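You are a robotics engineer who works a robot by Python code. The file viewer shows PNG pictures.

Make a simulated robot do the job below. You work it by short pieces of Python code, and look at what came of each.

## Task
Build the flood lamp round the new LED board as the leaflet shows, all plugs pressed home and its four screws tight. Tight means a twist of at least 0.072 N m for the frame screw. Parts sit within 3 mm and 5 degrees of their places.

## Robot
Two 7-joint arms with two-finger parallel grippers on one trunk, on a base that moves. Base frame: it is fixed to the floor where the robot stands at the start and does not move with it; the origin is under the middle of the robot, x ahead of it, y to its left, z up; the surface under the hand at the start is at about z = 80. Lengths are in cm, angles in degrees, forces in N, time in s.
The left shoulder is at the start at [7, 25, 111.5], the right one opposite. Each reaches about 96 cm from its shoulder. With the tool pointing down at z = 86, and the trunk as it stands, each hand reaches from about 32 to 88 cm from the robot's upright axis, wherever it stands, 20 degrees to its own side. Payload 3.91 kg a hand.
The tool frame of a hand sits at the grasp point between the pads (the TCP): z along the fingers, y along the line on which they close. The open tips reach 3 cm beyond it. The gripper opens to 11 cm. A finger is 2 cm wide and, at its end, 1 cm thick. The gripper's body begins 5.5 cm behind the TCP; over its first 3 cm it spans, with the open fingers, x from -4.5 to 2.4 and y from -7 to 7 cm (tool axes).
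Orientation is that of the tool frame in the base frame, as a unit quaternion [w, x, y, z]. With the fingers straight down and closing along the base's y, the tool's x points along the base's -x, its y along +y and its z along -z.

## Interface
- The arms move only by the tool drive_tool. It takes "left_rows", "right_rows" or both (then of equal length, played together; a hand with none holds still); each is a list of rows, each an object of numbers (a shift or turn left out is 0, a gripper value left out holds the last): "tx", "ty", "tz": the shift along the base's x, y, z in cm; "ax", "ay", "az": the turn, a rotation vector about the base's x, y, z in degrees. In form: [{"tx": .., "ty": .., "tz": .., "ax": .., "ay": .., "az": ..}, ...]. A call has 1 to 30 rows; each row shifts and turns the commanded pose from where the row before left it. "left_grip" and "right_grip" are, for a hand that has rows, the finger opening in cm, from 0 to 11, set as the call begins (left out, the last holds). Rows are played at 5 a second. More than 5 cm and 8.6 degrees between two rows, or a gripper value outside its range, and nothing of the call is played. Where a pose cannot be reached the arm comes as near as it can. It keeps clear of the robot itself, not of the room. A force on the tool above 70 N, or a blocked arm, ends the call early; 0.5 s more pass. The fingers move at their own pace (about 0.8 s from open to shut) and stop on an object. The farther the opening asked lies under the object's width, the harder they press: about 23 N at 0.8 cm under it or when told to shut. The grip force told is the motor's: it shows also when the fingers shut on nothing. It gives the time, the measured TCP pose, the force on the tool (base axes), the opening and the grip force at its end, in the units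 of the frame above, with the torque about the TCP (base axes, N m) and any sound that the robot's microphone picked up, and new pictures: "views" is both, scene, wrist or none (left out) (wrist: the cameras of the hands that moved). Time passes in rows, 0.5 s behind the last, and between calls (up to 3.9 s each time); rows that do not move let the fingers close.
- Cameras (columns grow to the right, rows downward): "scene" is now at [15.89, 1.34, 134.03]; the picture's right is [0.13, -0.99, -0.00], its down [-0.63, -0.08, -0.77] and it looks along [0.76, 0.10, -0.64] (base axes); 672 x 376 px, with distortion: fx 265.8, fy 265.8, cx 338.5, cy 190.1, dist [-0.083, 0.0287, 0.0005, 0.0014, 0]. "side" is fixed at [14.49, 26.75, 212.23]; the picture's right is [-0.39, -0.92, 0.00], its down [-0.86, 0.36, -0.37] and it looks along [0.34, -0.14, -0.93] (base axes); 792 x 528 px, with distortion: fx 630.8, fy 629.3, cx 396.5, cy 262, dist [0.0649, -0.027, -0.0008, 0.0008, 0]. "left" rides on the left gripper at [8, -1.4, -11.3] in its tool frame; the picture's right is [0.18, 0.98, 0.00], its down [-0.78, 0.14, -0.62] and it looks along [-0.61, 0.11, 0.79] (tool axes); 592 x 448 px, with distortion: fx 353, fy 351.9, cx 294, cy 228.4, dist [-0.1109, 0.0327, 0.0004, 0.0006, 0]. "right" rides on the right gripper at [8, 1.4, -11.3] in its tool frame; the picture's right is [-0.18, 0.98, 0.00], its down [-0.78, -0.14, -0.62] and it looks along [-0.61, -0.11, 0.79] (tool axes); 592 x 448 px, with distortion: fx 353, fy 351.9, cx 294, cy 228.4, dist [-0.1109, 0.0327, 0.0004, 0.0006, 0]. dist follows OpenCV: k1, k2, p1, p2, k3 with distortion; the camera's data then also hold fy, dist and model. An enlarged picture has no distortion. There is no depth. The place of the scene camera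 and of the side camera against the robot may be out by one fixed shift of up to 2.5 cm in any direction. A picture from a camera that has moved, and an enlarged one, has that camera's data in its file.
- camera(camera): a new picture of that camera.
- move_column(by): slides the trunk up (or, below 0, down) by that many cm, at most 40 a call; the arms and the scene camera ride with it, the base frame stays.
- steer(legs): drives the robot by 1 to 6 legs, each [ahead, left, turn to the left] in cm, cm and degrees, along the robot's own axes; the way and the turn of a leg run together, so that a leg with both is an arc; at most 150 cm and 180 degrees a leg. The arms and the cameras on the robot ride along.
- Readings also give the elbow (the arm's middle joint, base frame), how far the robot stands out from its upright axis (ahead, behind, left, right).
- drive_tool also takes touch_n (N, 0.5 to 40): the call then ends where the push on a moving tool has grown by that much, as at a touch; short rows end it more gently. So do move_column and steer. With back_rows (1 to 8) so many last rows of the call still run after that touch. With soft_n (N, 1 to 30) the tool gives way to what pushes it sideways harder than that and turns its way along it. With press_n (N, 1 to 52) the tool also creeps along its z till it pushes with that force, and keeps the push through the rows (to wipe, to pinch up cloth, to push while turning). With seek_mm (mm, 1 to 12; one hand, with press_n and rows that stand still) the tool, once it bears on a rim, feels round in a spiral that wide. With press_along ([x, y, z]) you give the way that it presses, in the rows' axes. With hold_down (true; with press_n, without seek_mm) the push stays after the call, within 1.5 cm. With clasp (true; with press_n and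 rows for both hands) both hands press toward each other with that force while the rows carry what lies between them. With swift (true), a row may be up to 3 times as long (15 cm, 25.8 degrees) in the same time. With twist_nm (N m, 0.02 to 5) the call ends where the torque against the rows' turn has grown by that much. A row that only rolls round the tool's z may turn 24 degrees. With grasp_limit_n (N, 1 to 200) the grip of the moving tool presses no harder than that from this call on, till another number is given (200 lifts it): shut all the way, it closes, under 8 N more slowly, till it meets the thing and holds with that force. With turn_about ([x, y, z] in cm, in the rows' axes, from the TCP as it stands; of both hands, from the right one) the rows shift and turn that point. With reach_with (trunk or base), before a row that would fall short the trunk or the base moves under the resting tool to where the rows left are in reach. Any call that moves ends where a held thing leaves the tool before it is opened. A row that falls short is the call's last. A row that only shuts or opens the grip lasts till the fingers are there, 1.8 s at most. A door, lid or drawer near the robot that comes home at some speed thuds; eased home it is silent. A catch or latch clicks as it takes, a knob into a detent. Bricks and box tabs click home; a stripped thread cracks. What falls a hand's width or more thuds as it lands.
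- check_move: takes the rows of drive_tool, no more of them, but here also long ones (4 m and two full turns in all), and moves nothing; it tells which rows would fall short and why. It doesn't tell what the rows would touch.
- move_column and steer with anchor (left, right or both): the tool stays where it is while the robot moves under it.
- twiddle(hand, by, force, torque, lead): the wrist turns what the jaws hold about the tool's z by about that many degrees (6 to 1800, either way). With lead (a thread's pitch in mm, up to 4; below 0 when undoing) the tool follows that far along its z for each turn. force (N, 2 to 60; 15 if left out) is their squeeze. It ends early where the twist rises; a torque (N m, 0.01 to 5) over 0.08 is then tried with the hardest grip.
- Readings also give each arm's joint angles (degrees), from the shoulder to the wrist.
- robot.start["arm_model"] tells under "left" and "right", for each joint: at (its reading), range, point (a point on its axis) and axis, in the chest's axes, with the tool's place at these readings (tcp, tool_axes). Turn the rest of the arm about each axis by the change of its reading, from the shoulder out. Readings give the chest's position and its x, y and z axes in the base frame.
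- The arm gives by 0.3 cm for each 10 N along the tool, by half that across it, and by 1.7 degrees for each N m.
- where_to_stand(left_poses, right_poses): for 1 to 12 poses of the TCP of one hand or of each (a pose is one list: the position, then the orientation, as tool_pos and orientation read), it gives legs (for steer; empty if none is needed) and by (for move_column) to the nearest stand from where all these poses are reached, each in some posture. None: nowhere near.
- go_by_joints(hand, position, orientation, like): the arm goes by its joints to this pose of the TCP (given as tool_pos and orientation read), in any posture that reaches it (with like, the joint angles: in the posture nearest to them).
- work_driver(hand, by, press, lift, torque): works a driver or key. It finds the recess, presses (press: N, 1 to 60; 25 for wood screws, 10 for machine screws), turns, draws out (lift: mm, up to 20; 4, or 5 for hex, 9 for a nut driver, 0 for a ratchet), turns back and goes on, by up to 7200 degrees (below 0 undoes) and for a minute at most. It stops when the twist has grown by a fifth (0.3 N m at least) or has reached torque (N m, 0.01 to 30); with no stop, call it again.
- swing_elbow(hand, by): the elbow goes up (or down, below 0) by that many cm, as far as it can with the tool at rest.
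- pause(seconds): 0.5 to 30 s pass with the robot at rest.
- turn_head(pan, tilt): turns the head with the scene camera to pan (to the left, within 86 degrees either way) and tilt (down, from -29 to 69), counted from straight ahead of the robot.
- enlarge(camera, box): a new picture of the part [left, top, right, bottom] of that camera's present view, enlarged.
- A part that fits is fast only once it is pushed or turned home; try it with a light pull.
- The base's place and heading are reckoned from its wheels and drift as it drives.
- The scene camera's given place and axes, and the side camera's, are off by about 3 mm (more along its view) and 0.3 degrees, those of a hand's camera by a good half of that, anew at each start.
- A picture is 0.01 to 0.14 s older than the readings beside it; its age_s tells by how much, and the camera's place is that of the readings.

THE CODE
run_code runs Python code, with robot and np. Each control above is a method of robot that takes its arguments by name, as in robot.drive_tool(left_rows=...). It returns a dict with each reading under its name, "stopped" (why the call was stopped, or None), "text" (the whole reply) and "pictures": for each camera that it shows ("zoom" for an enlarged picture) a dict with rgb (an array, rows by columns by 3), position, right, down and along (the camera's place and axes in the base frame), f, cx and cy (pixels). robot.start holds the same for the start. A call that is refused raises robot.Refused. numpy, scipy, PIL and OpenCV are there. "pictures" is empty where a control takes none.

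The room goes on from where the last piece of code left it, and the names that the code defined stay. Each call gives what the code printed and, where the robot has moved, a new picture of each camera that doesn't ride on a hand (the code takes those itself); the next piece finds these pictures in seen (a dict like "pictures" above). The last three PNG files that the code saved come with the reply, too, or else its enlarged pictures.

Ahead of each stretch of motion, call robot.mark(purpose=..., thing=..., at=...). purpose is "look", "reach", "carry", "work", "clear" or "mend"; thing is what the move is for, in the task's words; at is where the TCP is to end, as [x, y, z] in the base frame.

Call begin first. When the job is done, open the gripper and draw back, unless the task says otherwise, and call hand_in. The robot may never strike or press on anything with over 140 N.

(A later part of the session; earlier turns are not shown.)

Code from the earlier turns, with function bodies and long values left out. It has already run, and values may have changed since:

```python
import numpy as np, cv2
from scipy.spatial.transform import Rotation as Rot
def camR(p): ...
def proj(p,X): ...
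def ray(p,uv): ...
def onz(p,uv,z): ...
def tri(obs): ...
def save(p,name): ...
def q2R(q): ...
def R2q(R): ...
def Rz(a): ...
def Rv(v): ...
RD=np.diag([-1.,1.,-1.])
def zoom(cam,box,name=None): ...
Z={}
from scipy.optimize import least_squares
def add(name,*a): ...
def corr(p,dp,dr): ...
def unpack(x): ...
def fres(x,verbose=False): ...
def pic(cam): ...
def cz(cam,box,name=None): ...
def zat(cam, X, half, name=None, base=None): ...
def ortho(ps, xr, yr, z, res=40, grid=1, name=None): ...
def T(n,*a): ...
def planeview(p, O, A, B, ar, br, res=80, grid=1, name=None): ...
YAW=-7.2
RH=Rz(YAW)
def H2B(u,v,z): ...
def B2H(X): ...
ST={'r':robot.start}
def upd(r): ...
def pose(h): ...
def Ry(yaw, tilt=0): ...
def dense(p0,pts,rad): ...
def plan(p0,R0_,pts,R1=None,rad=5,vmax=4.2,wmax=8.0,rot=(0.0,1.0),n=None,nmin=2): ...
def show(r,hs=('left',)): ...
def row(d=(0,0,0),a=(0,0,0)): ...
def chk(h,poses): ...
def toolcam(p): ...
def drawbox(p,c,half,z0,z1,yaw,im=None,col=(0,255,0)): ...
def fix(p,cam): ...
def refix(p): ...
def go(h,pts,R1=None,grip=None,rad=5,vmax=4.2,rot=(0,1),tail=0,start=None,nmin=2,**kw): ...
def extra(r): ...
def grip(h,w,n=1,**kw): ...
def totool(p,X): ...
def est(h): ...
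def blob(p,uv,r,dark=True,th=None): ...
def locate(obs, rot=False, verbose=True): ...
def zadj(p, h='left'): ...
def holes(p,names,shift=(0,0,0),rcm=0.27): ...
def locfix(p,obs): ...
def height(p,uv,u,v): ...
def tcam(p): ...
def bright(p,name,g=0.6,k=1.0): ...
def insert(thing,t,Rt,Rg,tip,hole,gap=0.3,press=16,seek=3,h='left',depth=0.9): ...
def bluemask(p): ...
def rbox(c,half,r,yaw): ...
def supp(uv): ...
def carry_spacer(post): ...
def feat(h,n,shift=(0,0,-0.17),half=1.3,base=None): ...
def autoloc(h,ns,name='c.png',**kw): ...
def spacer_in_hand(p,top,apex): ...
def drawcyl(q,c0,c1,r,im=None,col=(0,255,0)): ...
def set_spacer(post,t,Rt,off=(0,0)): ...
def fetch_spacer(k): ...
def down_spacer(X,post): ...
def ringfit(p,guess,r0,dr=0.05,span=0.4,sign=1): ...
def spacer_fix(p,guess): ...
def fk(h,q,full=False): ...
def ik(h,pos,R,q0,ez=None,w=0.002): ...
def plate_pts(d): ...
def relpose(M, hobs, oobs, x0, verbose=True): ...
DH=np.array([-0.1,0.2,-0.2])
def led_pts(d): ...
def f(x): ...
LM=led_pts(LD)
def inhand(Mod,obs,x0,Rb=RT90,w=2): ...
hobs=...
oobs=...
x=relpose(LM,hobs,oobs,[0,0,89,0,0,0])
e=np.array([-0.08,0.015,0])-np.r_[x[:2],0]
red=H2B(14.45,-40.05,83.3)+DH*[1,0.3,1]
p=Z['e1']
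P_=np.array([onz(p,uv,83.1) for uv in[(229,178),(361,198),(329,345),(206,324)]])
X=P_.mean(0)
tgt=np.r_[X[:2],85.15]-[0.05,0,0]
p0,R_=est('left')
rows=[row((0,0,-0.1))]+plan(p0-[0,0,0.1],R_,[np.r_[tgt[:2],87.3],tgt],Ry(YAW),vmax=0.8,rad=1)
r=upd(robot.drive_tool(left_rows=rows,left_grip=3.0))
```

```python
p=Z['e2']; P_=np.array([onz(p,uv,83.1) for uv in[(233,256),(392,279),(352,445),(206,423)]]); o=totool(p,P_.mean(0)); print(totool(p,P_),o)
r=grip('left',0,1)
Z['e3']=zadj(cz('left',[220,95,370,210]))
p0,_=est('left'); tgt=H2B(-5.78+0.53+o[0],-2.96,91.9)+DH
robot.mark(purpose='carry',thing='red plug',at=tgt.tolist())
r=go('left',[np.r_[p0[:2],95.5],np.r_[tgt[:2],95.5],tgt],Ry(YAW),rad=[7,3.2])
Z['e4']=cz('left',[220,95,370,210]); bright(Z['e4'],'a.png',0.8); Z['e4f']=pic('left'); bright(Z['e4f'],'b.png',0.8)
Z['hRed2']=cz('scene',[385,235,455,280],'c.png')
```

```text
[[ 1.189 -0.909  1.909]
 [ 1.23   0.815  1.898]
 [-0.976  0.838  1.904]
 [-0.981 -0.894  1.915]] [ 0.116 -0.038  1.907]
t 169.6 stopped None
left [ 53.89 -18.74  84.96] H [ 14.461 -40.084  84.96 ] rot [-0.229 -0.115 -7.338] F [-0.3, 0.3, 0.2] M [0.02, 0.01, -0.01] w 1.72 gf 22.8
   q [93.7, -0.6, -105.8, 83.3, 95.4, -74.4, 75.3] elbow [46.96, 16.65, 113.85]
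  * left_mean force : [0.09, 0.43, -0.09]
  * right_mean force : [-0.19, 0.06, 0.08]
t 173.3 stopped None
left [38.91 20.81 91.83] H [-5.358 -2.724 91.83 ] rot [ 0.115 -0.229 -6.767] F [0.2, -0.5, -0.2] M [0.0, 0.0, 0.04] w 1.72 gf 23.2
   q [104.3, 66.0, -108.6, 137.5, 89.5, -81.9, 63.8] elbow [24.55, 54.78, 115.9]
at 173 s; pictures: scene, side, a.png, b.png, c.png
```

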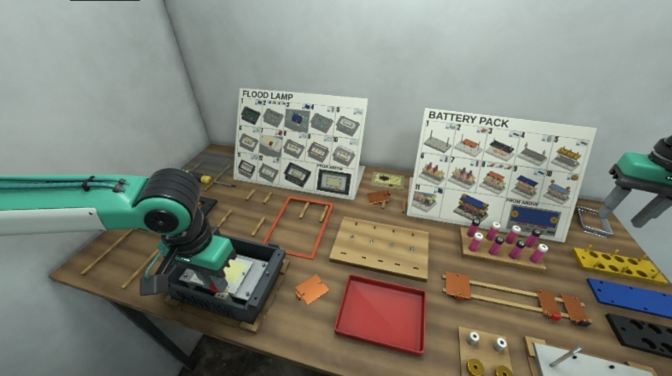

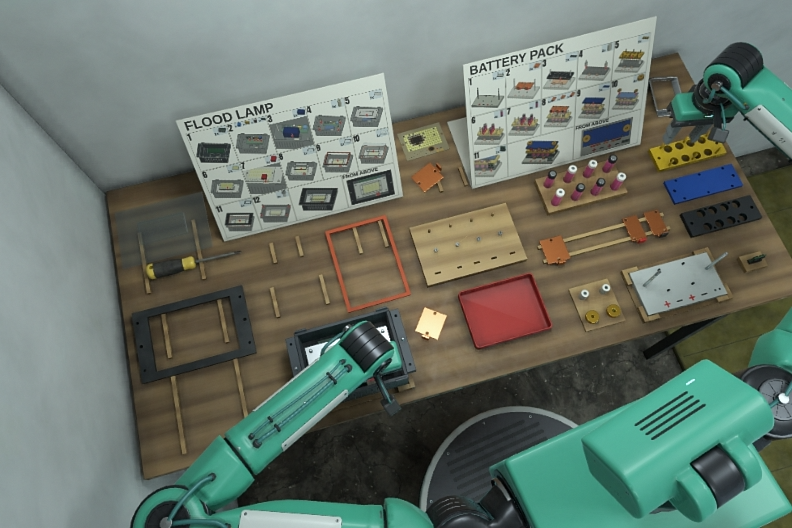

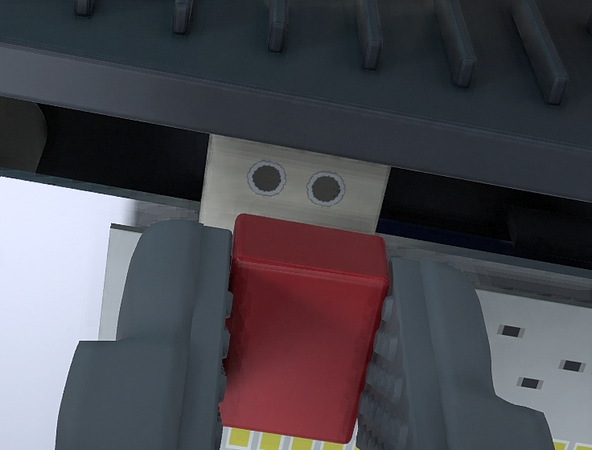

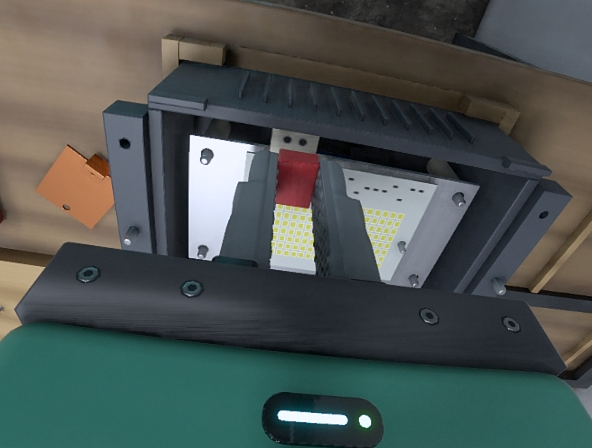

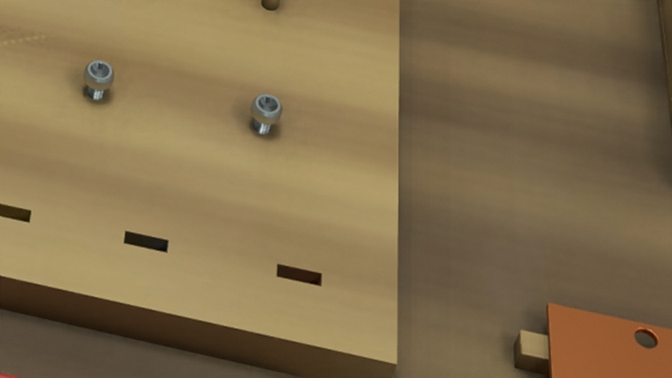

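```python
print('slots',B2H(onz(Z['hRed2'],(146.5,241.5),81.95)),B2H(onz(Z['hRed2'],(299.5,274.5),81.95)))
t,Rt=autoloc('left',['soc1','soc2','hNR','hNL','pNR','pNL'],shift=(-0.1,0.2,-0.22))
q=tcam(Z['e4']); 
for zt in(1.9,2.05): print(zt,onz(q,(310,268),zt),onz(q,(285,436),zt),onz(q,(310,224),zt+1.35))
```

```text
slots [ 13.809 -35.801  81.95 ] [ 13.814 -40.074  81.95 ]
diam [np.float64(0.25), np.float64(0.32), np.float64(0.49), np.float64(0.46), np.float64(0.44), np.float64(0.19)]
shift [ 0.094 -0.363  0.334  0.179 -0.111  0.19 ] res [ -2.4  18.7   1.1  27.5  11.  -10.1   2.1  -9.1 -21.7 -22.4   8.3  -5.3]
tcp [-5.226 -3.038 92.217] pic [-5.377 -2.753 91.867] [ 0.13  -0.296 -6.653]
1.9 [ 1.2   -0.078  1.9  ] [-0.988  0.039  1.9  ] [ 1.069 -0.039  3.25 ]
2.05 [ 1.124 -0.062  2.05 ] [-1.089  0.056  2.05 ] [ 0.999 -0.024  3.4  ]
at 173 s; pictures: c.png
```

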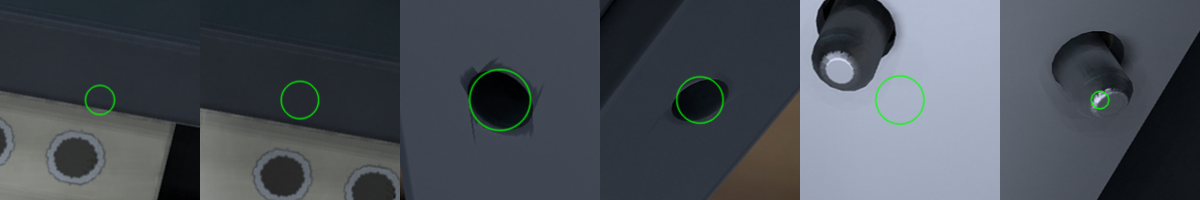

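```python
base=pic('left'); obs=[feat('left',n,shift=(-0.1,0.2,-0.22),base=base)[0] for n in('hNR','hNL')]
p=Z['e4']; obs+=[(p,'soc1',blob(p,(325,188),17)[0]),(p,'soc2',blob(p,(266.5,178),17)[0])]
t,Rt=locate(obs); print(B2H(t),Rot.from_matrix(Rt@RD.T).as_rotvec(degrees=True))
if np.linalg.norm(t-base['tcp'])<0.6:
    r=insert('red plug',t,Rt,Ry(YAW),[0.08+0.53,0.0,1.95+1.4+0.6],H2B(-5.78,-2.96,86.32))
    Z['e5']=cz('left',[220,95,370,210]); bright(Z['e5'],'a.png',0.8); print(B2H(Z['e5']['tcp']))
```

```text
shift [ 0.023 -0.11   0.194 -0.062  0.021 -0.019] res [-0.7  0.5 -0.5 -0.1  0.7 -0.3  0.6 -0.2]
[-5.342 -2.874 92.057] [-0.119 -0.178 -6.861]
tgt [-5.17 -2.96 90.57] d [ 0.16  -0.107 -1.487]
t 174.1 stopped None
left [39.17 20.88 90.31] H [-5.109 -2.622 90.31 ] rot [ 0.115 -0.229 -7.224] F [0.1, 0.4, 0.3] M [-0.04, 0.01, 0.0] w 1.72 gf 23.3
   q [101.4, 65.7, -108.0, 137.1, 87.3, -81.3, 63.5] elbow [24.82, 54.46, 114.88]
t 177.4 stopped stopped in row 3 (left hand): it sank and bears again, or is held from two sides; the commanded pose is now the measured one
left [39.16 20.78 89.46] H [-5.106 -2.722 89.46 ] rot [ 0.     0.344 -7.338] F [-3.2, -0.1, 1.6] M [-0.04, 0.09, 0.02] w 1.72 gf 22.8
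   q [100.0, 65.6, -108.2, 136.7, 86.4, -80.7, 63.3] elbow [25.01, 54.73, 114.27]
  * left_mean force : [-1.89, 0.26, 7.45]
  * right_mean force : [-0.08, -0.14, -0.16]
  * the left tool went since the first touch : [-0.01, 0.02, -0.58]
  * heard : snap
  * stopped in row 3 (left hand) : it sank and bears again, or is held from two sides; the commanded pose is now the measured one
[-5.149 -2.774 89.511]
at 177 s; pictures: scene, side, a.png
```

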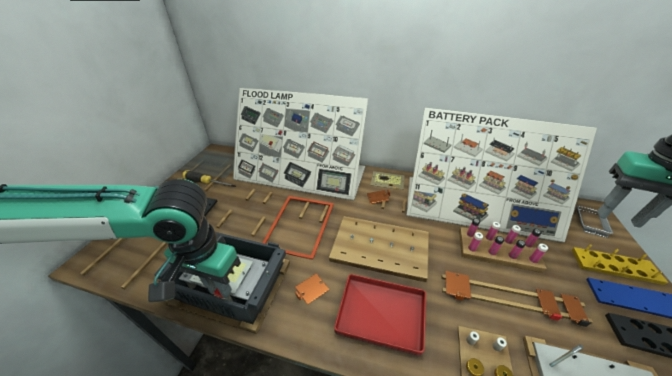

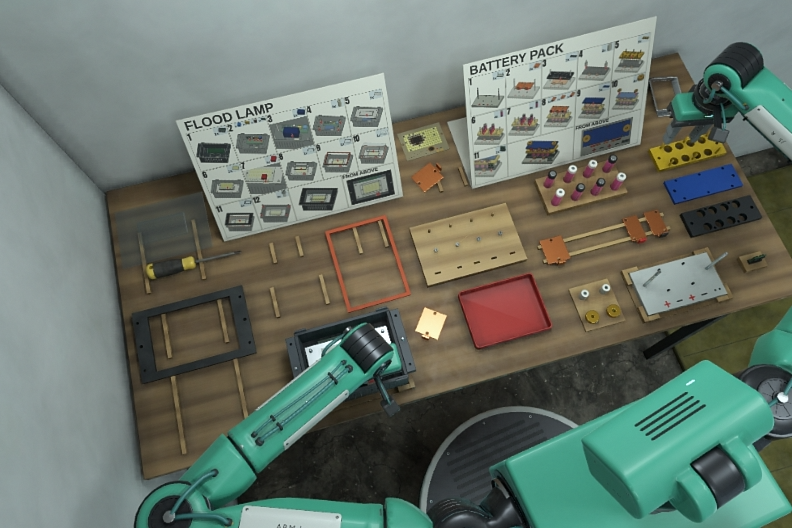

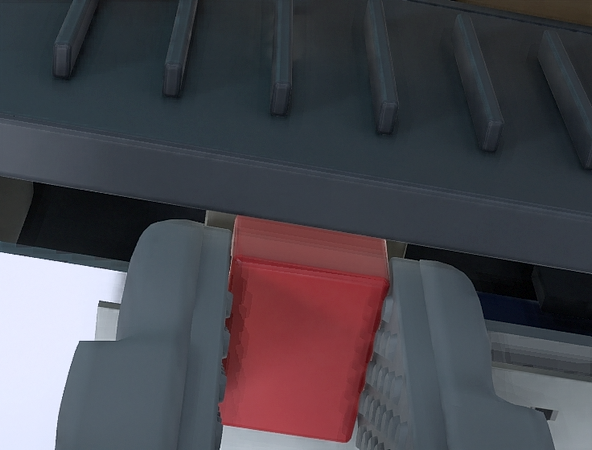

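```python
Z['rRf']=zadj(pic('right'),'right'); save(Z['rRf'],'a.png')
Z['hRf']=cz('scene',[565,190,635,245],'b.png')
Z['sRf']=cz('side',[635,65,715,118],'c.png')
```

```text
at 177 s; pictures: a.png, b.png, c.png
```

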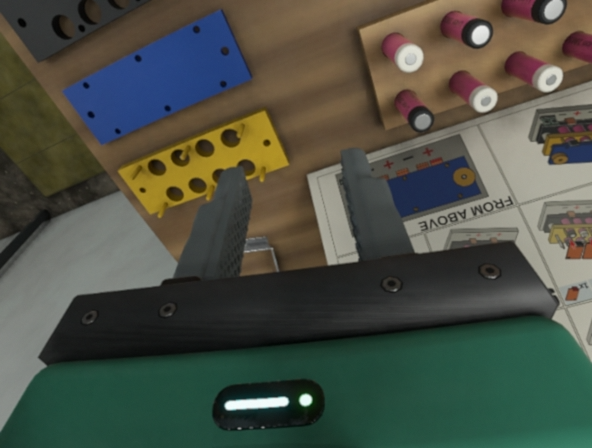

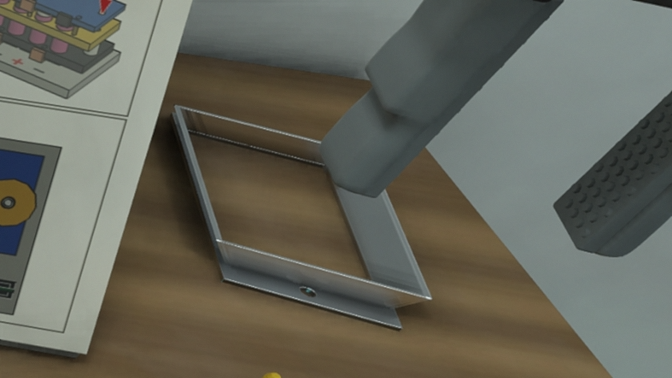

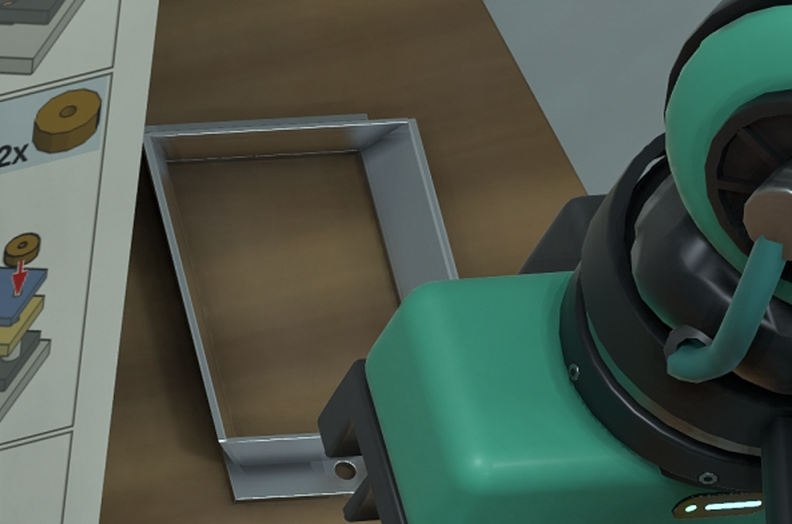

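```python
def rf_pts(d):
    a,b,hh,ta,tb=d   # half width (u), half length (v), height; tab half width, tab reach. +v = the far end on the table
    return {'hN':(0,-4.926,0),'hF':(0,4.926,0),'FL':(-a,b,hh),'FR':(a,b,hh),'NL':(-a,-b,hh),'NR':(a,-b,hh),'tNL':(-ta,-tb,0),'tNR':(ta,-tb,0),'tFR':(ta,tb,0)}
Z['hRfc']=corr(Z['hRf'],np.array([-0.08,0.0,-0.06]),np.array([-0.03,-0.05,-0.05]))
ro=[('s3','FL',(181,109)),('s3','FR',(345,102)),('s3','NR',(394,287)),('s3','NL',(227,296)),('s3','tNL',(238,331)),('s3','tNR',(374,322)),('s3','hN',(303,313)),('s3','tFR',(315,99)),
('hRfc','FL',(174,106)),('hRfc','NL',(217,241)),('hRfc','NR',(431,299)),('hRfc','tNL',(222,279)),('hRfc','tNR',(401,327)),('hRfc','hN',(308,292))]
def f(x): return np.r_[np.concatenate([proj(corr(Z[k],x[9:12]*(k[0]=='h'),np.zeros(3)),x[:3]+Rz(x[3])@np.array(rf_pts(x[4:9])[n]))-uv for k,n,uv in ro]),x[9:12]/0.2,(x[2]-80.45)*10]
s=least_squares(f,[76.3,-71.7,80.4,-108,2.9,4.9,1.2,2.4,5.4,0,0,0]); x=s.x; print(x,np.round(s.fun,1)); RFx=x; RM=rf_pts(x[4:9])
print('leaflet corner',onz(Z['hRfc'],(86,358),80.3))
a=cz('side',[560,5,700,100],'a.png'); b=cz('scene',[540,100,640,180],'b.png')
```

```text
[  76.252  -71.84    80.439 -109.408    3.451    4.586    1.038    2.856    5.55     0.078    0.006    0.062] [-0.3  1.5 -0.5 -0.6  0.5 -0.3  0.2  0.2 -0.9 -0.9  1.   0.2 -0.3  0.2  0.4 -0.2  0.7 -1.2 -0.5 -0.2 -0.4  0.4  1.7 -0.5 -0.5  1.  -0.9  0.3  0.4
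  0.   0.3 -0.1]
leaflet corner [ 66.802 -59.592  80.3  ]
at 177 s; pictures: a.png, b.png
```

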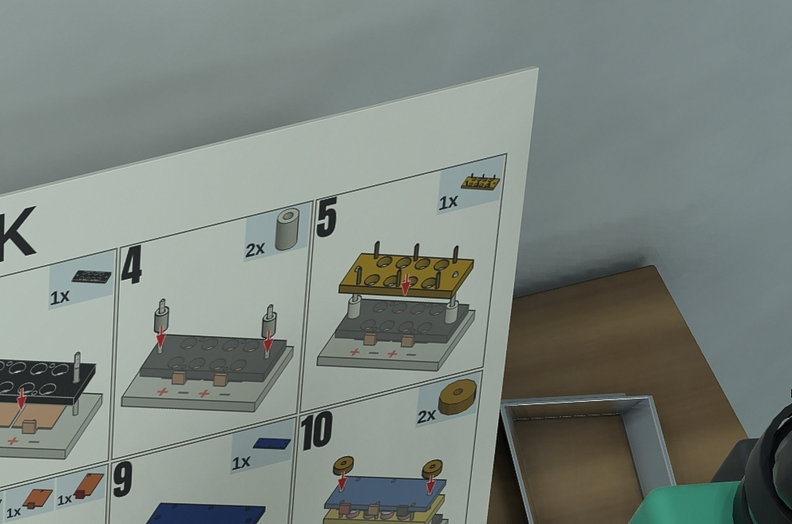

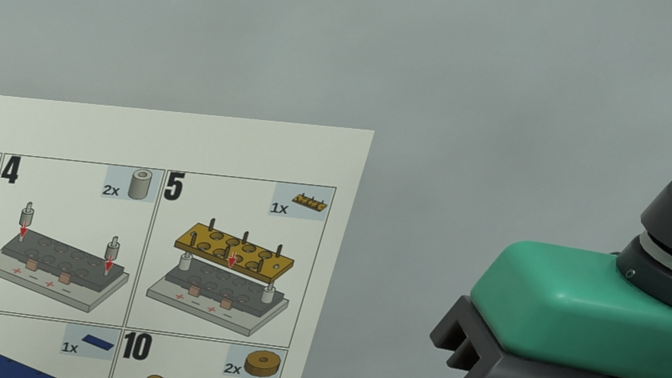

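```python
print('battery leaflet top',tri([(a,(538,68)),(b,(375,130))]))
def stretch(p,name,lo=1,hi=90):
    a=p['rgb'].astype(float); l,h=np.percentile(a,[lo,hi]); save((np.clip((a-l)/(h-l),0,1)*255).astype(np.uint8),name)
Z['sG']=cz('side',[105,185,225,265]); stretch(Z['sG'],'a.png',3,88)
Z['hG']=cz('scene',[175,143,245,188]); stretch(Z['hG'],'b.png',3,80)
Z['sGk']=cz('side',[310,205,430,315],'c.png')
```

```text
battery leaflet top (array([ 81.485, -60.979, 106.622]), array([0.058, 0.058]))
at 177 s; pictures: a.png, b.png, c.png
```

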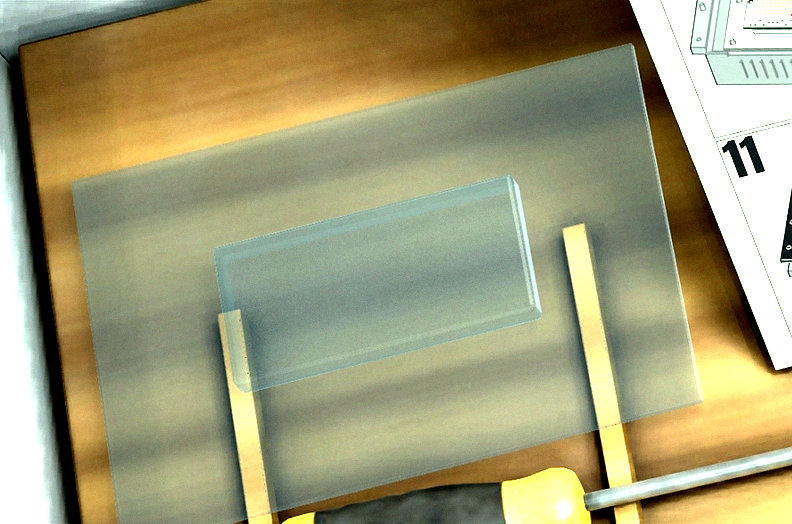

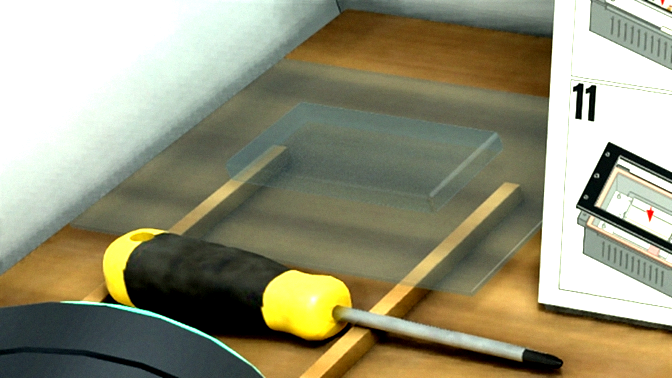

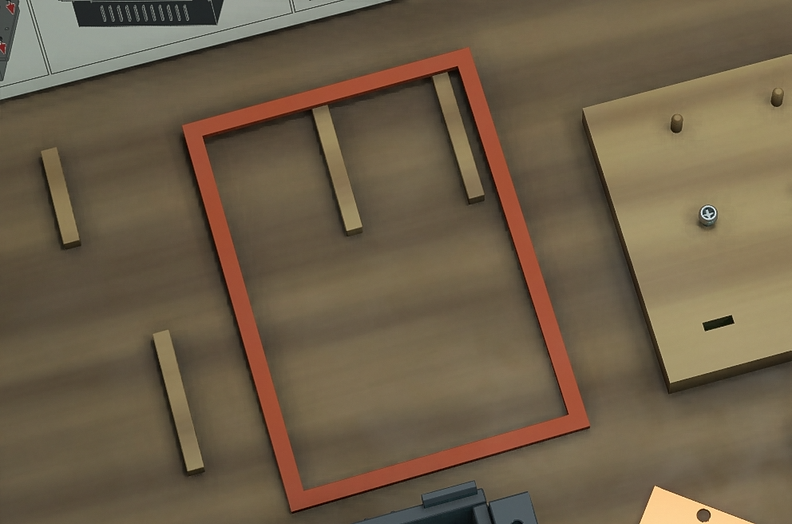

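```python
Z['hGc']=corr(Z['hG'],np.array([-0.08,0.0,-0.06]),np.array([-0.03,-0.05,-0.05]))
data=[('gl_FL','sG',(72,183),'hGc',(287,60)),('gl_NR','sG',(702,401),'hGc',(471,294)),('ls_FL','sG',(214,248),'hGc',(298,102)),('ls_FR','sG',(513,177),'hGc',(499,132)),('ls_NRt','sG',(533,305),'hGc',(431,197)),('ls_NRb','sG',(541,318),'hGc',(433,210)),
('st1','sG',(220,314),'hGc',(276,145)),('st2','sG',(563,228),'hGc',(504,182))]
for d in data:
    X,res=T(*d); print(d[0],X,B2H(X),res)
for n,uv in (('FL',(72,183)),('FR',(632,43)),('NR',(702,401))): print(n,B2H(onz(Z['sG'],uv,81.3)))
Z['hGk']=cz('scene',[255,185,345,265],'a.png')
```

```text
gl_FL [98.076 59.751 80.886] [48.461 43.326 80.886] [0.007 0.007]
gl_NR [81.245 41.918 81.13 ] [33.998 23.524 81.13 ] [0.073 0.073]
ls_FL [92.738 55.576 82.236] [43.689 38.514 82.236] [0.125 0.125]
ls_FR [91.365 45.283 82.273] [43.616 28.13  82.273] [0.025 0.025]
ls_NRt [86.507 46.077 82.021] [38.697 28.309 82.021] [0.066 0.066]
ls_NRb [86.228 46.025 81.519] [38.427 28.223 81.519] [0.038 0.038]
st1 [91.117 56.308 80.837] [41.988 39.038 80.837] [0.044 0.044]
st2 [89.509 44.479 80.944] [41.876 27.1   80.944] [0.089 0.089]
FL [48.206 43.187 81.3  ]
FR [48.252 23.468 81.3  ]
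NR [33.982 23.454 81.3  ]
at 177 s; pictures: a.png
```

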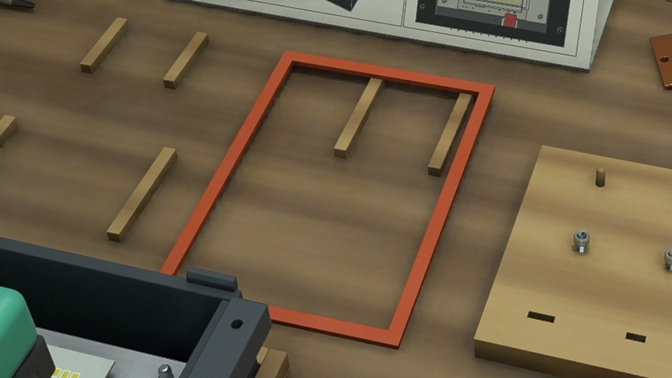

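```python
GLc=H2B(41.15,33.35,81.2); STEP=np.array([14,4,0.])
pL=np.r_[GLc[:2]+[-0.3,0.2],92.5]-STEP; pR=np.r_[RFx[:2]+[-0.3,0.1],92.5]-STEP; print(pL,pR)
p0,R_=est('left')
chk('left',[(np.r_[p0[:2],95],R_),(pL+[0,0,2],Ry(YAW-90)),(pL,Ry(YAW-90)),(pL-[0,0,8.5],Ry(YAW-90))])
chk('right',[(pR+[0,0,4],Ry(-19.4)),(pR,Ry(-19.4)),(pR-[0,0,9],Ry(-19.4))])
for z in(0,-9):
    print(ik('right',pR+[0,0,z],Ry(-19.4),np.array(ST['r']['right_joint angles'])))
    print(ik('left',pL+[0,0,z],Ry(YAW-90),np.array([95,37,-105,64,99,-80,-71.])))
```

```text
[75.272 46.97  92.5  ] [ 61.952 -75.74   92.5  ]
every row is in reach
right hand would fall short: row 3 (row 3: joint 7 at its end (1 is at the shoulder); short by 1.7 cm and 0.0 degrees; another posture of the arm reaches the last pose; with reach_with the robot looks for a place from which the rows are in reach)
(array([  88.985,   64.083,  -89.365,   52.282,  -90.404,   89.408, -172.   ]), np.float64(0.10287197262390693), array([ 26.066, -66.119, 111.785]))
(array([  94.138,   40.076, -103.995,   38.228,  100.896,  -85.589,  -99.913]), np.float64(0.0009090112042578361), array([ 38.5  ,  43.255, 113.964]))
(array([  78.452,   62.761,  -86.926,   50.604,  -90.099,   80.756, -172.   ]), np.float64(0.23627985764969733), array([ 26.488, -65.665, 108.191]))
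(array([  86.133,   38.26 , -103.617,   34.736,  101.564,  -78.498, -101.585]), np.float64(0.0010467981655463963), array([ 39.204,  42.232, 109.48 ]))
at 177 s; pictures: scene, side
```

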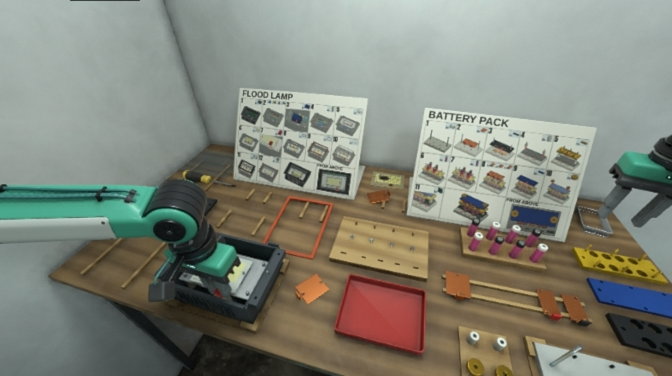

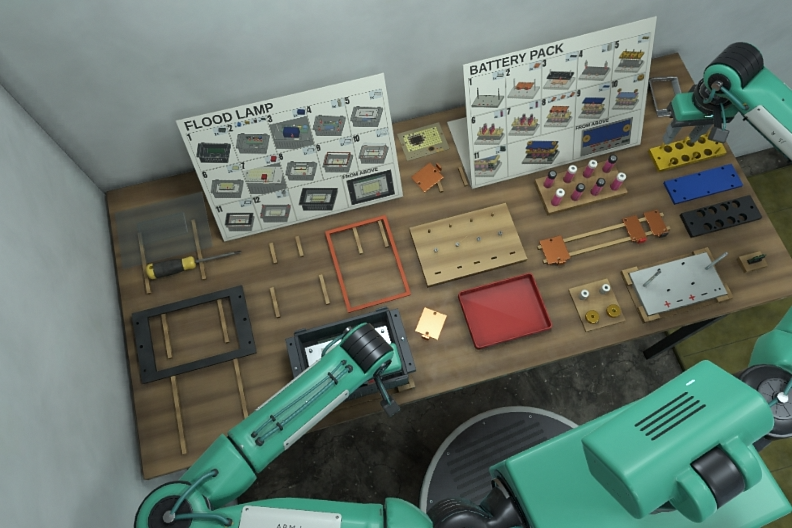

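```python
for st in([15,2],[15,0],[16,0],[16,1],[17,1]):
    S_=np.r_[st,0.]
    a=ik('right',np.r_[RFx[:2],83.6]-S_,Ry(-19.4),np.array(ST['r']['right_joint angles'])); b=ik('left',np.r_[GLc[:2],84.3]-S_,Ry(YAW-90),np.array([95,37,-105,64,99,-80,-71.]))
    print(st,np.round(a[0]),round(a[1],2),np.round(b[0]),round(b[1],2))
p=Z['p6']; save(p,'a.png')
print('column foot',[onz(p,uv,z) for uv in[(76,112),(91,180)] for z in(25,35)], 'platform rim',onz(p,(137,150),30))
a=cz('side',[380,340,792,528],'b.png')
```

```text
[15, 2] [  76.   64.  -82.   56.  -92.   82. -169.] 0.0 [  87.   40. -104.   35.  102.  -79. -103.] 0.0
[15, 0] [  76.   65.  -82.   60.  -93.   82. -166.] 0.0 [  86.   39. -103.   30.  102.  -80. -107.] 0.0
[16, 0] [  75.   67.  -83.   62.  -92.   82. -165.] 0.0 [  87.   42. -104.   35.  102.  -79. -104.] 0.0
[16, 1] [  75.   66.  -82.   60.  -92.   82. -167.] 0.0 [  87.   42. -104.   38.  101.  -79. -103.] 0.0
[17, 1] [  75.   68.  -83.   63.  -92.   82. -166.] 0.0 [  88.   45. -105.   42.  101.  -78. -100.] 0.0
column foot [array([-5.955,  2.047, 25.   ]), array([ 0.367,  5.7  , 35.   ]), array([ -7.613, -16.535,  25.   ]), array([ -1.082, -10.535,  35.   ])] platform rim [ 9.321 -5.07  30.   ]
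at 177 s; pictures: a.png, b.png
```

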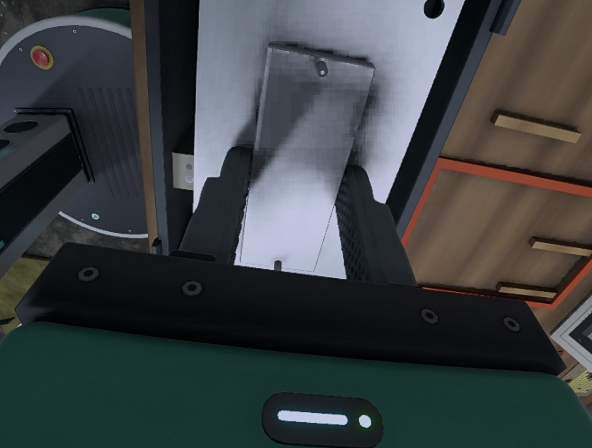

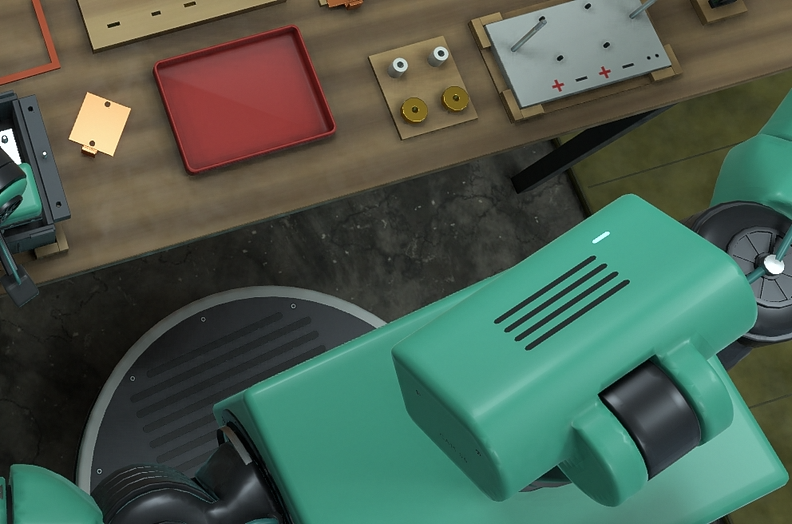

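```python
a=cz('side',[0,60,200,220],'a.png'); b=cz('scene',[130,0,280,170],'b.png')
```

```text
at 177 s; pictures: a.png, b.png
```

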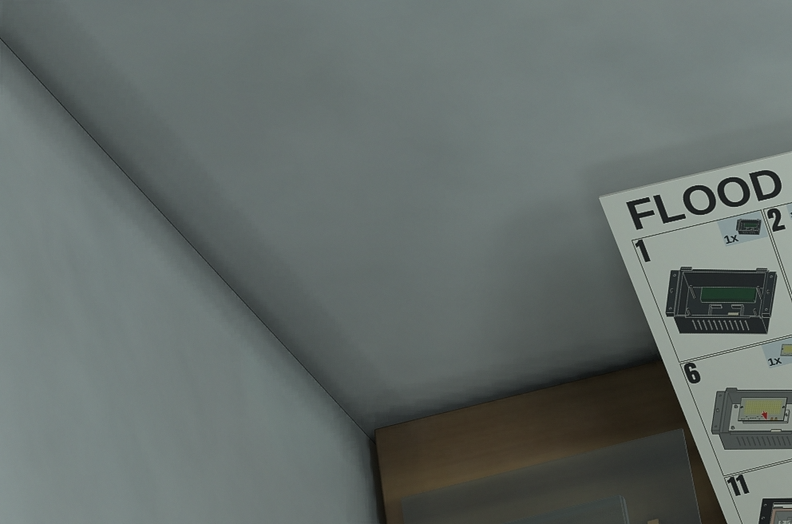

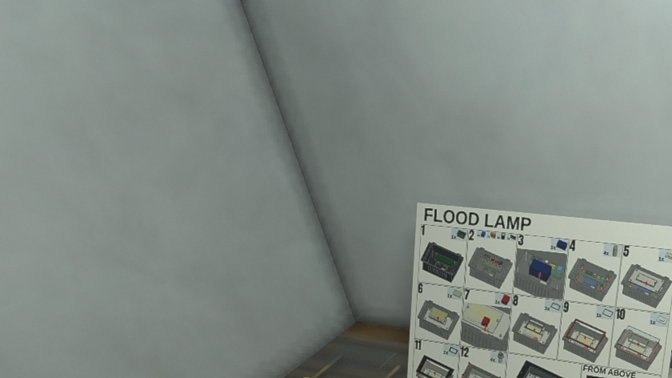

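```python
def az(p,uvs):
    d=np.mean([ray(p,uv)[:2]/np.linalg.norm(ray(p,uv)[:2]) for uv in uvs],0); return np.array(p['position'][:2]),d
(o1,d1),(o2,d2)=az(a,[(0,38),(183,234),(366,431)]),az(b,[(241,0),(298,160),(355,318)])
k=np.linalg.solve(np.c_[d1,-d2],o2-o1); cor=np.r_[o1+k[0]*d1,80]; print('room corner',B2H(cor))
assert B2H(cor)[1]>45.3
STEP=np.array([17,0,0.])
pL=H2B(40.8,32.5,92.5)-STEP; pR=np.r_[RFx[:2]+[-0.4,-0.2],92.0]-STEP
p0,R_=est('left'); p1,R1_=est('right')
robot.mark(purpose='reach',thing='reflector and glass',at=(pL+STEP).tolist())
lr=[row(),row((0,0,0.3))]+plan(p0+[0,0,0.3],R_,[np.r_[p0[:2],95.5],[58,38,95],pL],Ry(YAW-90),rad=[4,10],rot=(0.12,0.95))
rr=plan(p1,R1_,[pR+[0,0,5],pR],Ry(-19.4),rad=5,n=len(lr))
r=upd(robot.drive_tool(left_rows=lr,right_rows=rr,left_grip=3.0,right_grip=8.4)); show(r,('left','right')); print(r['stands out'])
```

```text
room corner [54.996 45.442 80.   ]
t 181.8 stopped None
left [72.18 50.   92.43] H [23.991 30.406 92.43 ] rot [ -0.259  -0.389 -97.132] F [-0.3, 0.2, -0.3] M [-0.02, 0.0, 0.02] w 3.01 gf 0.2
   q [94.5, 48.4, -101.4, 48.1, 98.0, -85.8, -98.1] elbow [35.18, 48.0, 113.82]
right [ 58.98 -72.03  91.88] H [ 26.19  -92.316  91.88 ] rot [  0.   0. -19.] F [-0.5, -0.4, 0.2] M [-0.01, 0.0, 0.01] w 8.34 gf 0.1
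   q [81.2, 71.2, -78.7, 68.8, -93.7, 91.5, -163.6] elbow [21.74, -68.04, 110.26]
[78.2, 29.0, 66.8, 72.1]
at 182 s; pictures: scene, side
```

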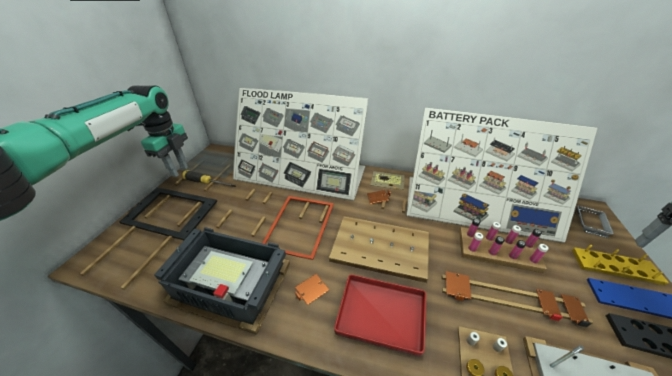

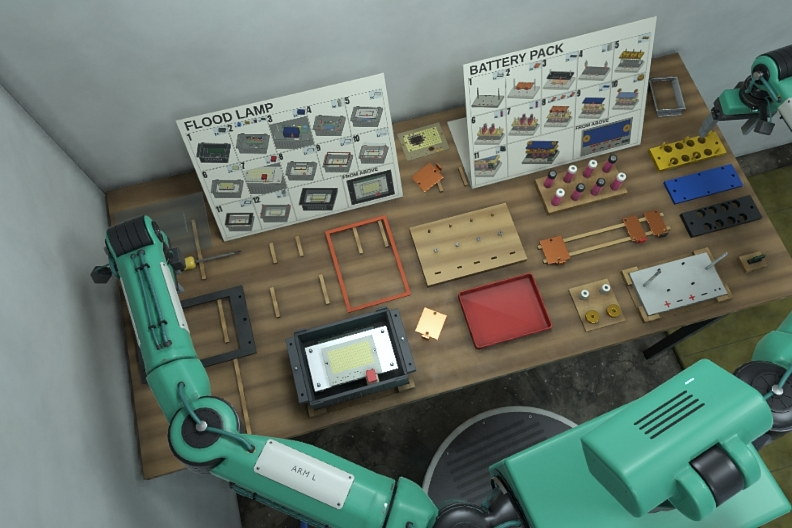

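```python
Z['hH17']=cz('scene',[175,235,295,312],'c.png')
robot.mark(purpose='reach',thing='reflector and glass',at=(pL+STEP).tolist())
r=upd(robot.steer(legs=[[17,0,0]])); show(r,('left','right')); extra(r); print(r['robot x, y, heading'],r['stands out'])
Z['gl1']=zadj(pic('left')); stretch(Z['gl1'],'a.png',3,90)
Z['rf1']=zadj(pic('right'),'right'); save(Z['rf1'],'b.png')
```

```text
t 184.0 stopped None
left [89.15 49.95 92.35] H [40.834 32.483 92.35 ] rot [ -0.13   -0.389 -97.132] F [1.0, -0.2, -0.3] M [-0.02, 0.02, -0.02] w 3.01 gf 0.0
   q [94.6, 48.5, -101.4, 48.2, 97.9, -85.8, -98.0] elbow [52.13, 47.58, 113.96]
right [ 75.71 -71.98  91.95] H [ 42.782 -90.17   91.95 ] rot [  0.   0. -19.] F [-0.2, -0.4, 0.1] M [0.0, 0.03, 0.03] w 8.34 gf 0.1
   q [81.2, 71.3, -78.7, 68.9, -93.6, 91.5, -163.6] elbow [38.58, -68.43, 110.24]
[17.14, -6.2, 0.1] [78.1, 29.0, 66.8, 72.1]
at 184 s; pictures: scene, side, c.png, a.png, b.png
```

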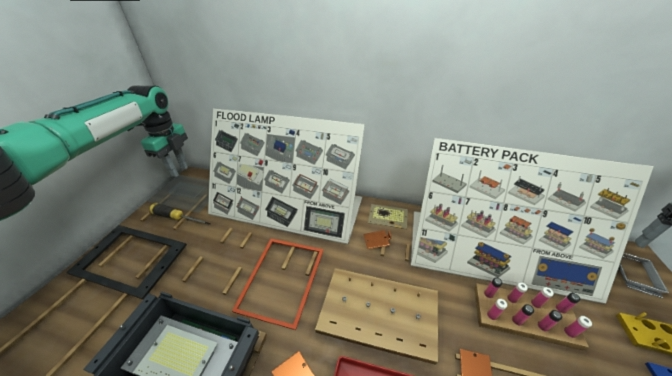

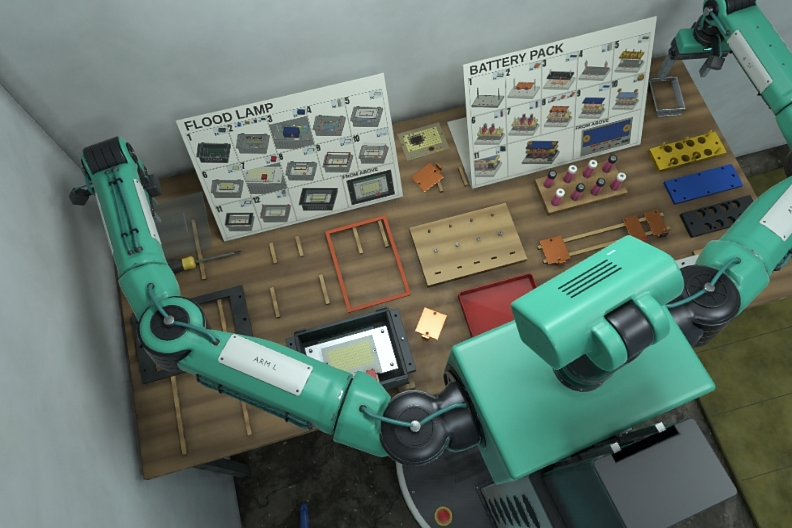

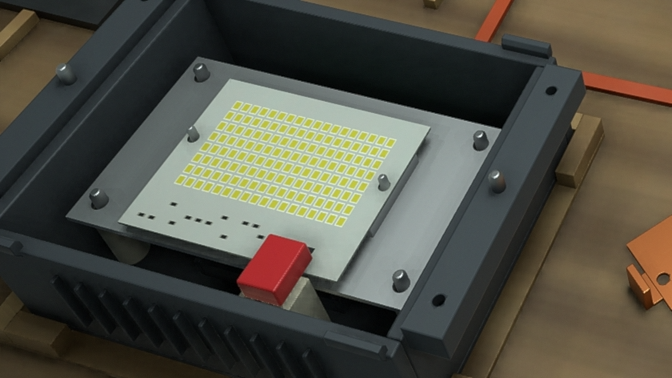

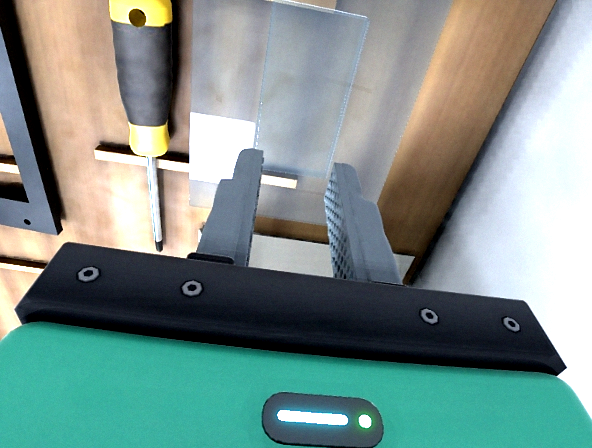

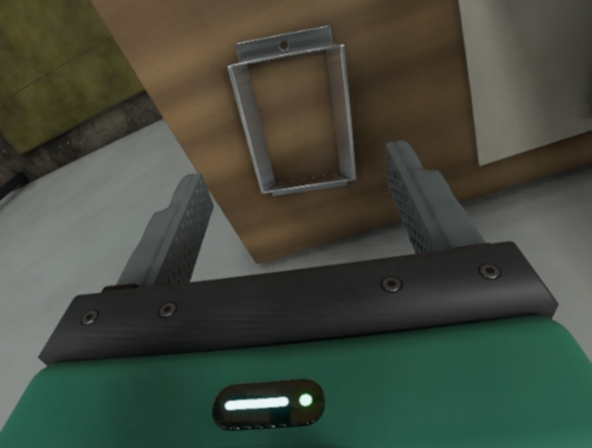

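```python
Z['gl2']=zadj(cz('left',[180,0,450,230])); stretch(Z['gl2'],'a.png',3,90)
Z['rf2']=zadj(cz('right',[215,15,365,110]),'right'); save(Z['rf2'],'b.png')
Z['rf3']=zadj(cz('right',[245,130,365,215]),'right'); save(Z['rf3'],'c.png')
```

```text
at 184 s; pictures: a.png, b.png, c.png
```

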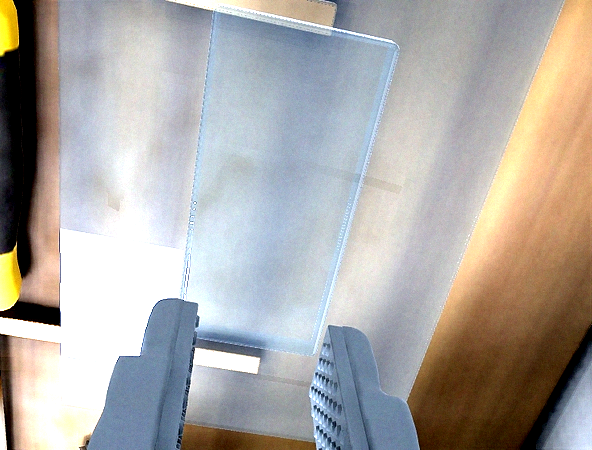

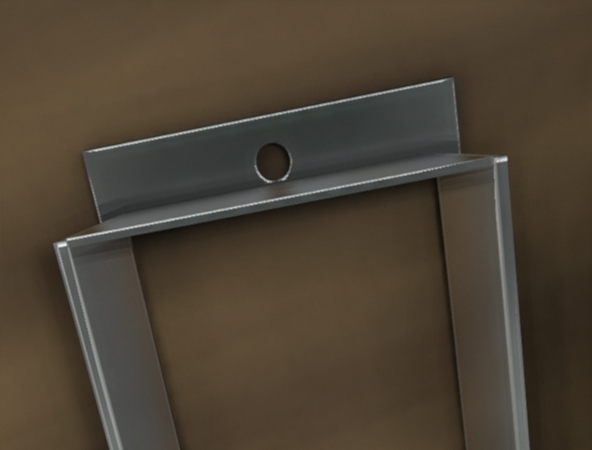

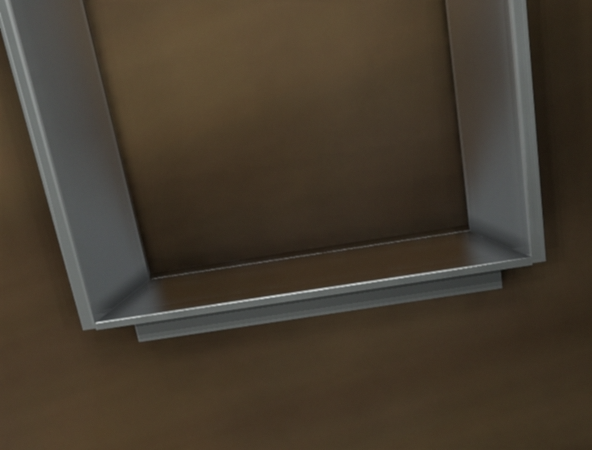

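```python
def rf_pts(d):
    a,b,hh,ta,tb=d
    return {'hN':(0,-4.926,0),'hF':(0,4.926,0),'FL':(-a,b,hh),'FR':(a,b,hh),'NL':(-a,-b,hh),'NR':(a,-b,hh),'tNL':(-ta,-tb,0),'tNR':(ta,-tb,0),'tFR':(ta,tb,0),'tFL':(-ta,tb,0)}
ro2=ro+[('rf2','NR',(53,243)),('rf2','NL',(509,157)),('rf2','tNR',(83,152)),('rf2','tNL',(454,79)),('rf2','hN',(273,162)),('rf3','FR',(82,330)),('rf3','FL',(546,262)),('rf3','tFR',(139,341)),('rf3','tFL',(501,288))]
def f(x): return np.r_[np.concatenate([proj(corr(Z[k],x[9:12]*(k[0]=='h')+x[12:15]*(k[0]=='r'),x[15:18]*(k[0]=='r')),x[:3]+Rz(x[3])@np.array(rf_pts(x[4:9])[n]))-uv for k,n,uv in ro2]),x[9:12]/0.2,(x[2]-80.45)*10,x[12:15]/0.5,x[15:18]/0.15]
s=least_squares(f,np.r_[RFx,np.zeros(6)],loss='soft_l1'); x=s.x; print(x,np.round(s.fun,1)); RM=rf_pts(x[4:9]); RFD=x[4:9]
p=Z['rf2']; rfc=p['position']+Rv(-x[15:18])@(x[:3]-x[12:15]-p['position']); rfyaw=x[3]-x[17]+90; print('reflector',rfc,rfyaw,totool(p,rfc))
p=Z['gl2']
for z in(81.0,81.2): print(z,'pane edges',[B2H(onz(p,uv,z))[:2] for uv in[(60.5,10),(60,350),(563,0),(407,400),(186,424),(314,441)]])
for z in(81.9,82.1): print(z,'block',[B2H(onz(p,uv,z))[:2] for uv in[(213,7),(401,42),(316,355),(183,295)]])
print(B2H(p['tcp']))
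```

```text
[  76.266  -71.868   80.401 -109.429    3.476    4.566    1.033    2.864    5.544    0.037    0.052    0.08    -0.23     0.209    0.054   -0.117
   -0.042    0.12 ] [-0.7  2.1  0.2 -0.1  0.9 -0.6 -0.5 -0.1 -1.2 -1.   1.1  0.1 -0.3  0.3  0.7  0.1  0.4 -0.8 -1.1 -0.6  0.2  0.4  1.7 -0.6 -0.2  1.  -0.7  0.4  0.3
  0.5 -0.8 -0.7  0.5  0.4 -0.1 -0.2  0.6 -1.   0.3  0.6 -0.4 -0.4 -0.2  0.5 -0.3  0.1  0.2  0.3  0.4 -0.5 -0.5  0.4  0.1 -0.8 -0.3  0.8]
reflector [ 76.47  -72.046  80.333] -19.54890017745859 [-0.743  0.113 11.649]
81.0 pane edges [array([34.049, 37.635]), array([33.985, 26.269]), array([48.195, 40.448]), array([48.255, 26.448]), array([39.304, 23.552]), array([44.939, 23.639])]
81.2 pane edges [array([34.095, 37.658]), array([34.032, 26.394]), array([48.115, 40.447]), array([48.175, 26.571]), array([39.304, 23.701]), array([44.888, 23.788])]
81.9 block [array([38.403, 38.564]), array([43.773, 38.703]), array([43.811, 28.361]), array([38.542, 29.902])]
82.1 block [array([38.411, 38.58 ]), array([43.731, 38.718]), array([43.768, 28.471]), array([38.548, 29.998])]
[40.741 32.428 92.398]
at 184 s; pictures: none, as the robot has not moved
```

```python
tL=H2B(41.08,33.0,84.22); tR=np.r_[rfc[:2],83.55]-[0.04,0,0]
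pl_,pr_=Z['gl2'],Z['rf2']
robot.mark(purpose='reach',thing='reflector and glass',at=tR.tolist())
lr=plan(pl_['tcp'],pl_['Rt'],[tL+[0,0,3],tL],Ry(YAW-90),rad=2,n=9); rr=plan(pr_['tcp'],pr_['Rt'],[tR+[0,0,3],tR],Ry(rfyaw),rad=2,n=9)
r=upd(robot.drive_tool(left_rows=lr,right_rows=rr,left_grip=6.8,right_grip=8.4)); show(r,('left','right'))
Z['gl3']=zadj(pic('left')); stretch(Z['gl3'],'a.png',3,90)
Z['rf4']=zadj(cz('right',[170,30,430,280]),'right'); save(Z['rf4'],'b.png')
```

```text
t 186.8 stopped None
left [89.74 50.53 84.29] H [41.347 33.133 84.29 ] rot [ -0.259  -0.259 -97.132] F [-0.4, 0.3, 0.4] M [0.03, -0.03, 0.03] w 6.78 gf 0.0
   q [86.1, 46.2, -99.3, 43.1, 97.4, -79.6, -100.7] elbow [52.86, 46.36, 109.62]
right [ 76.41 -72.28  83.47] H [ 43.514 -90.38   83.47 ] rot [  0.115   0.    -19.584] F [-0.3, -0.2, -0.3] M [-0.01, 0.02, -0.02] w 8.34 gf 0.1
   q [73.3, 68.8, -80.0, 65.0, -93.0, 82.3, -164.5] elbow [39.49, -67.7, 107.76]
at 187 s; pictures: scene, side, a.png, b.png
```

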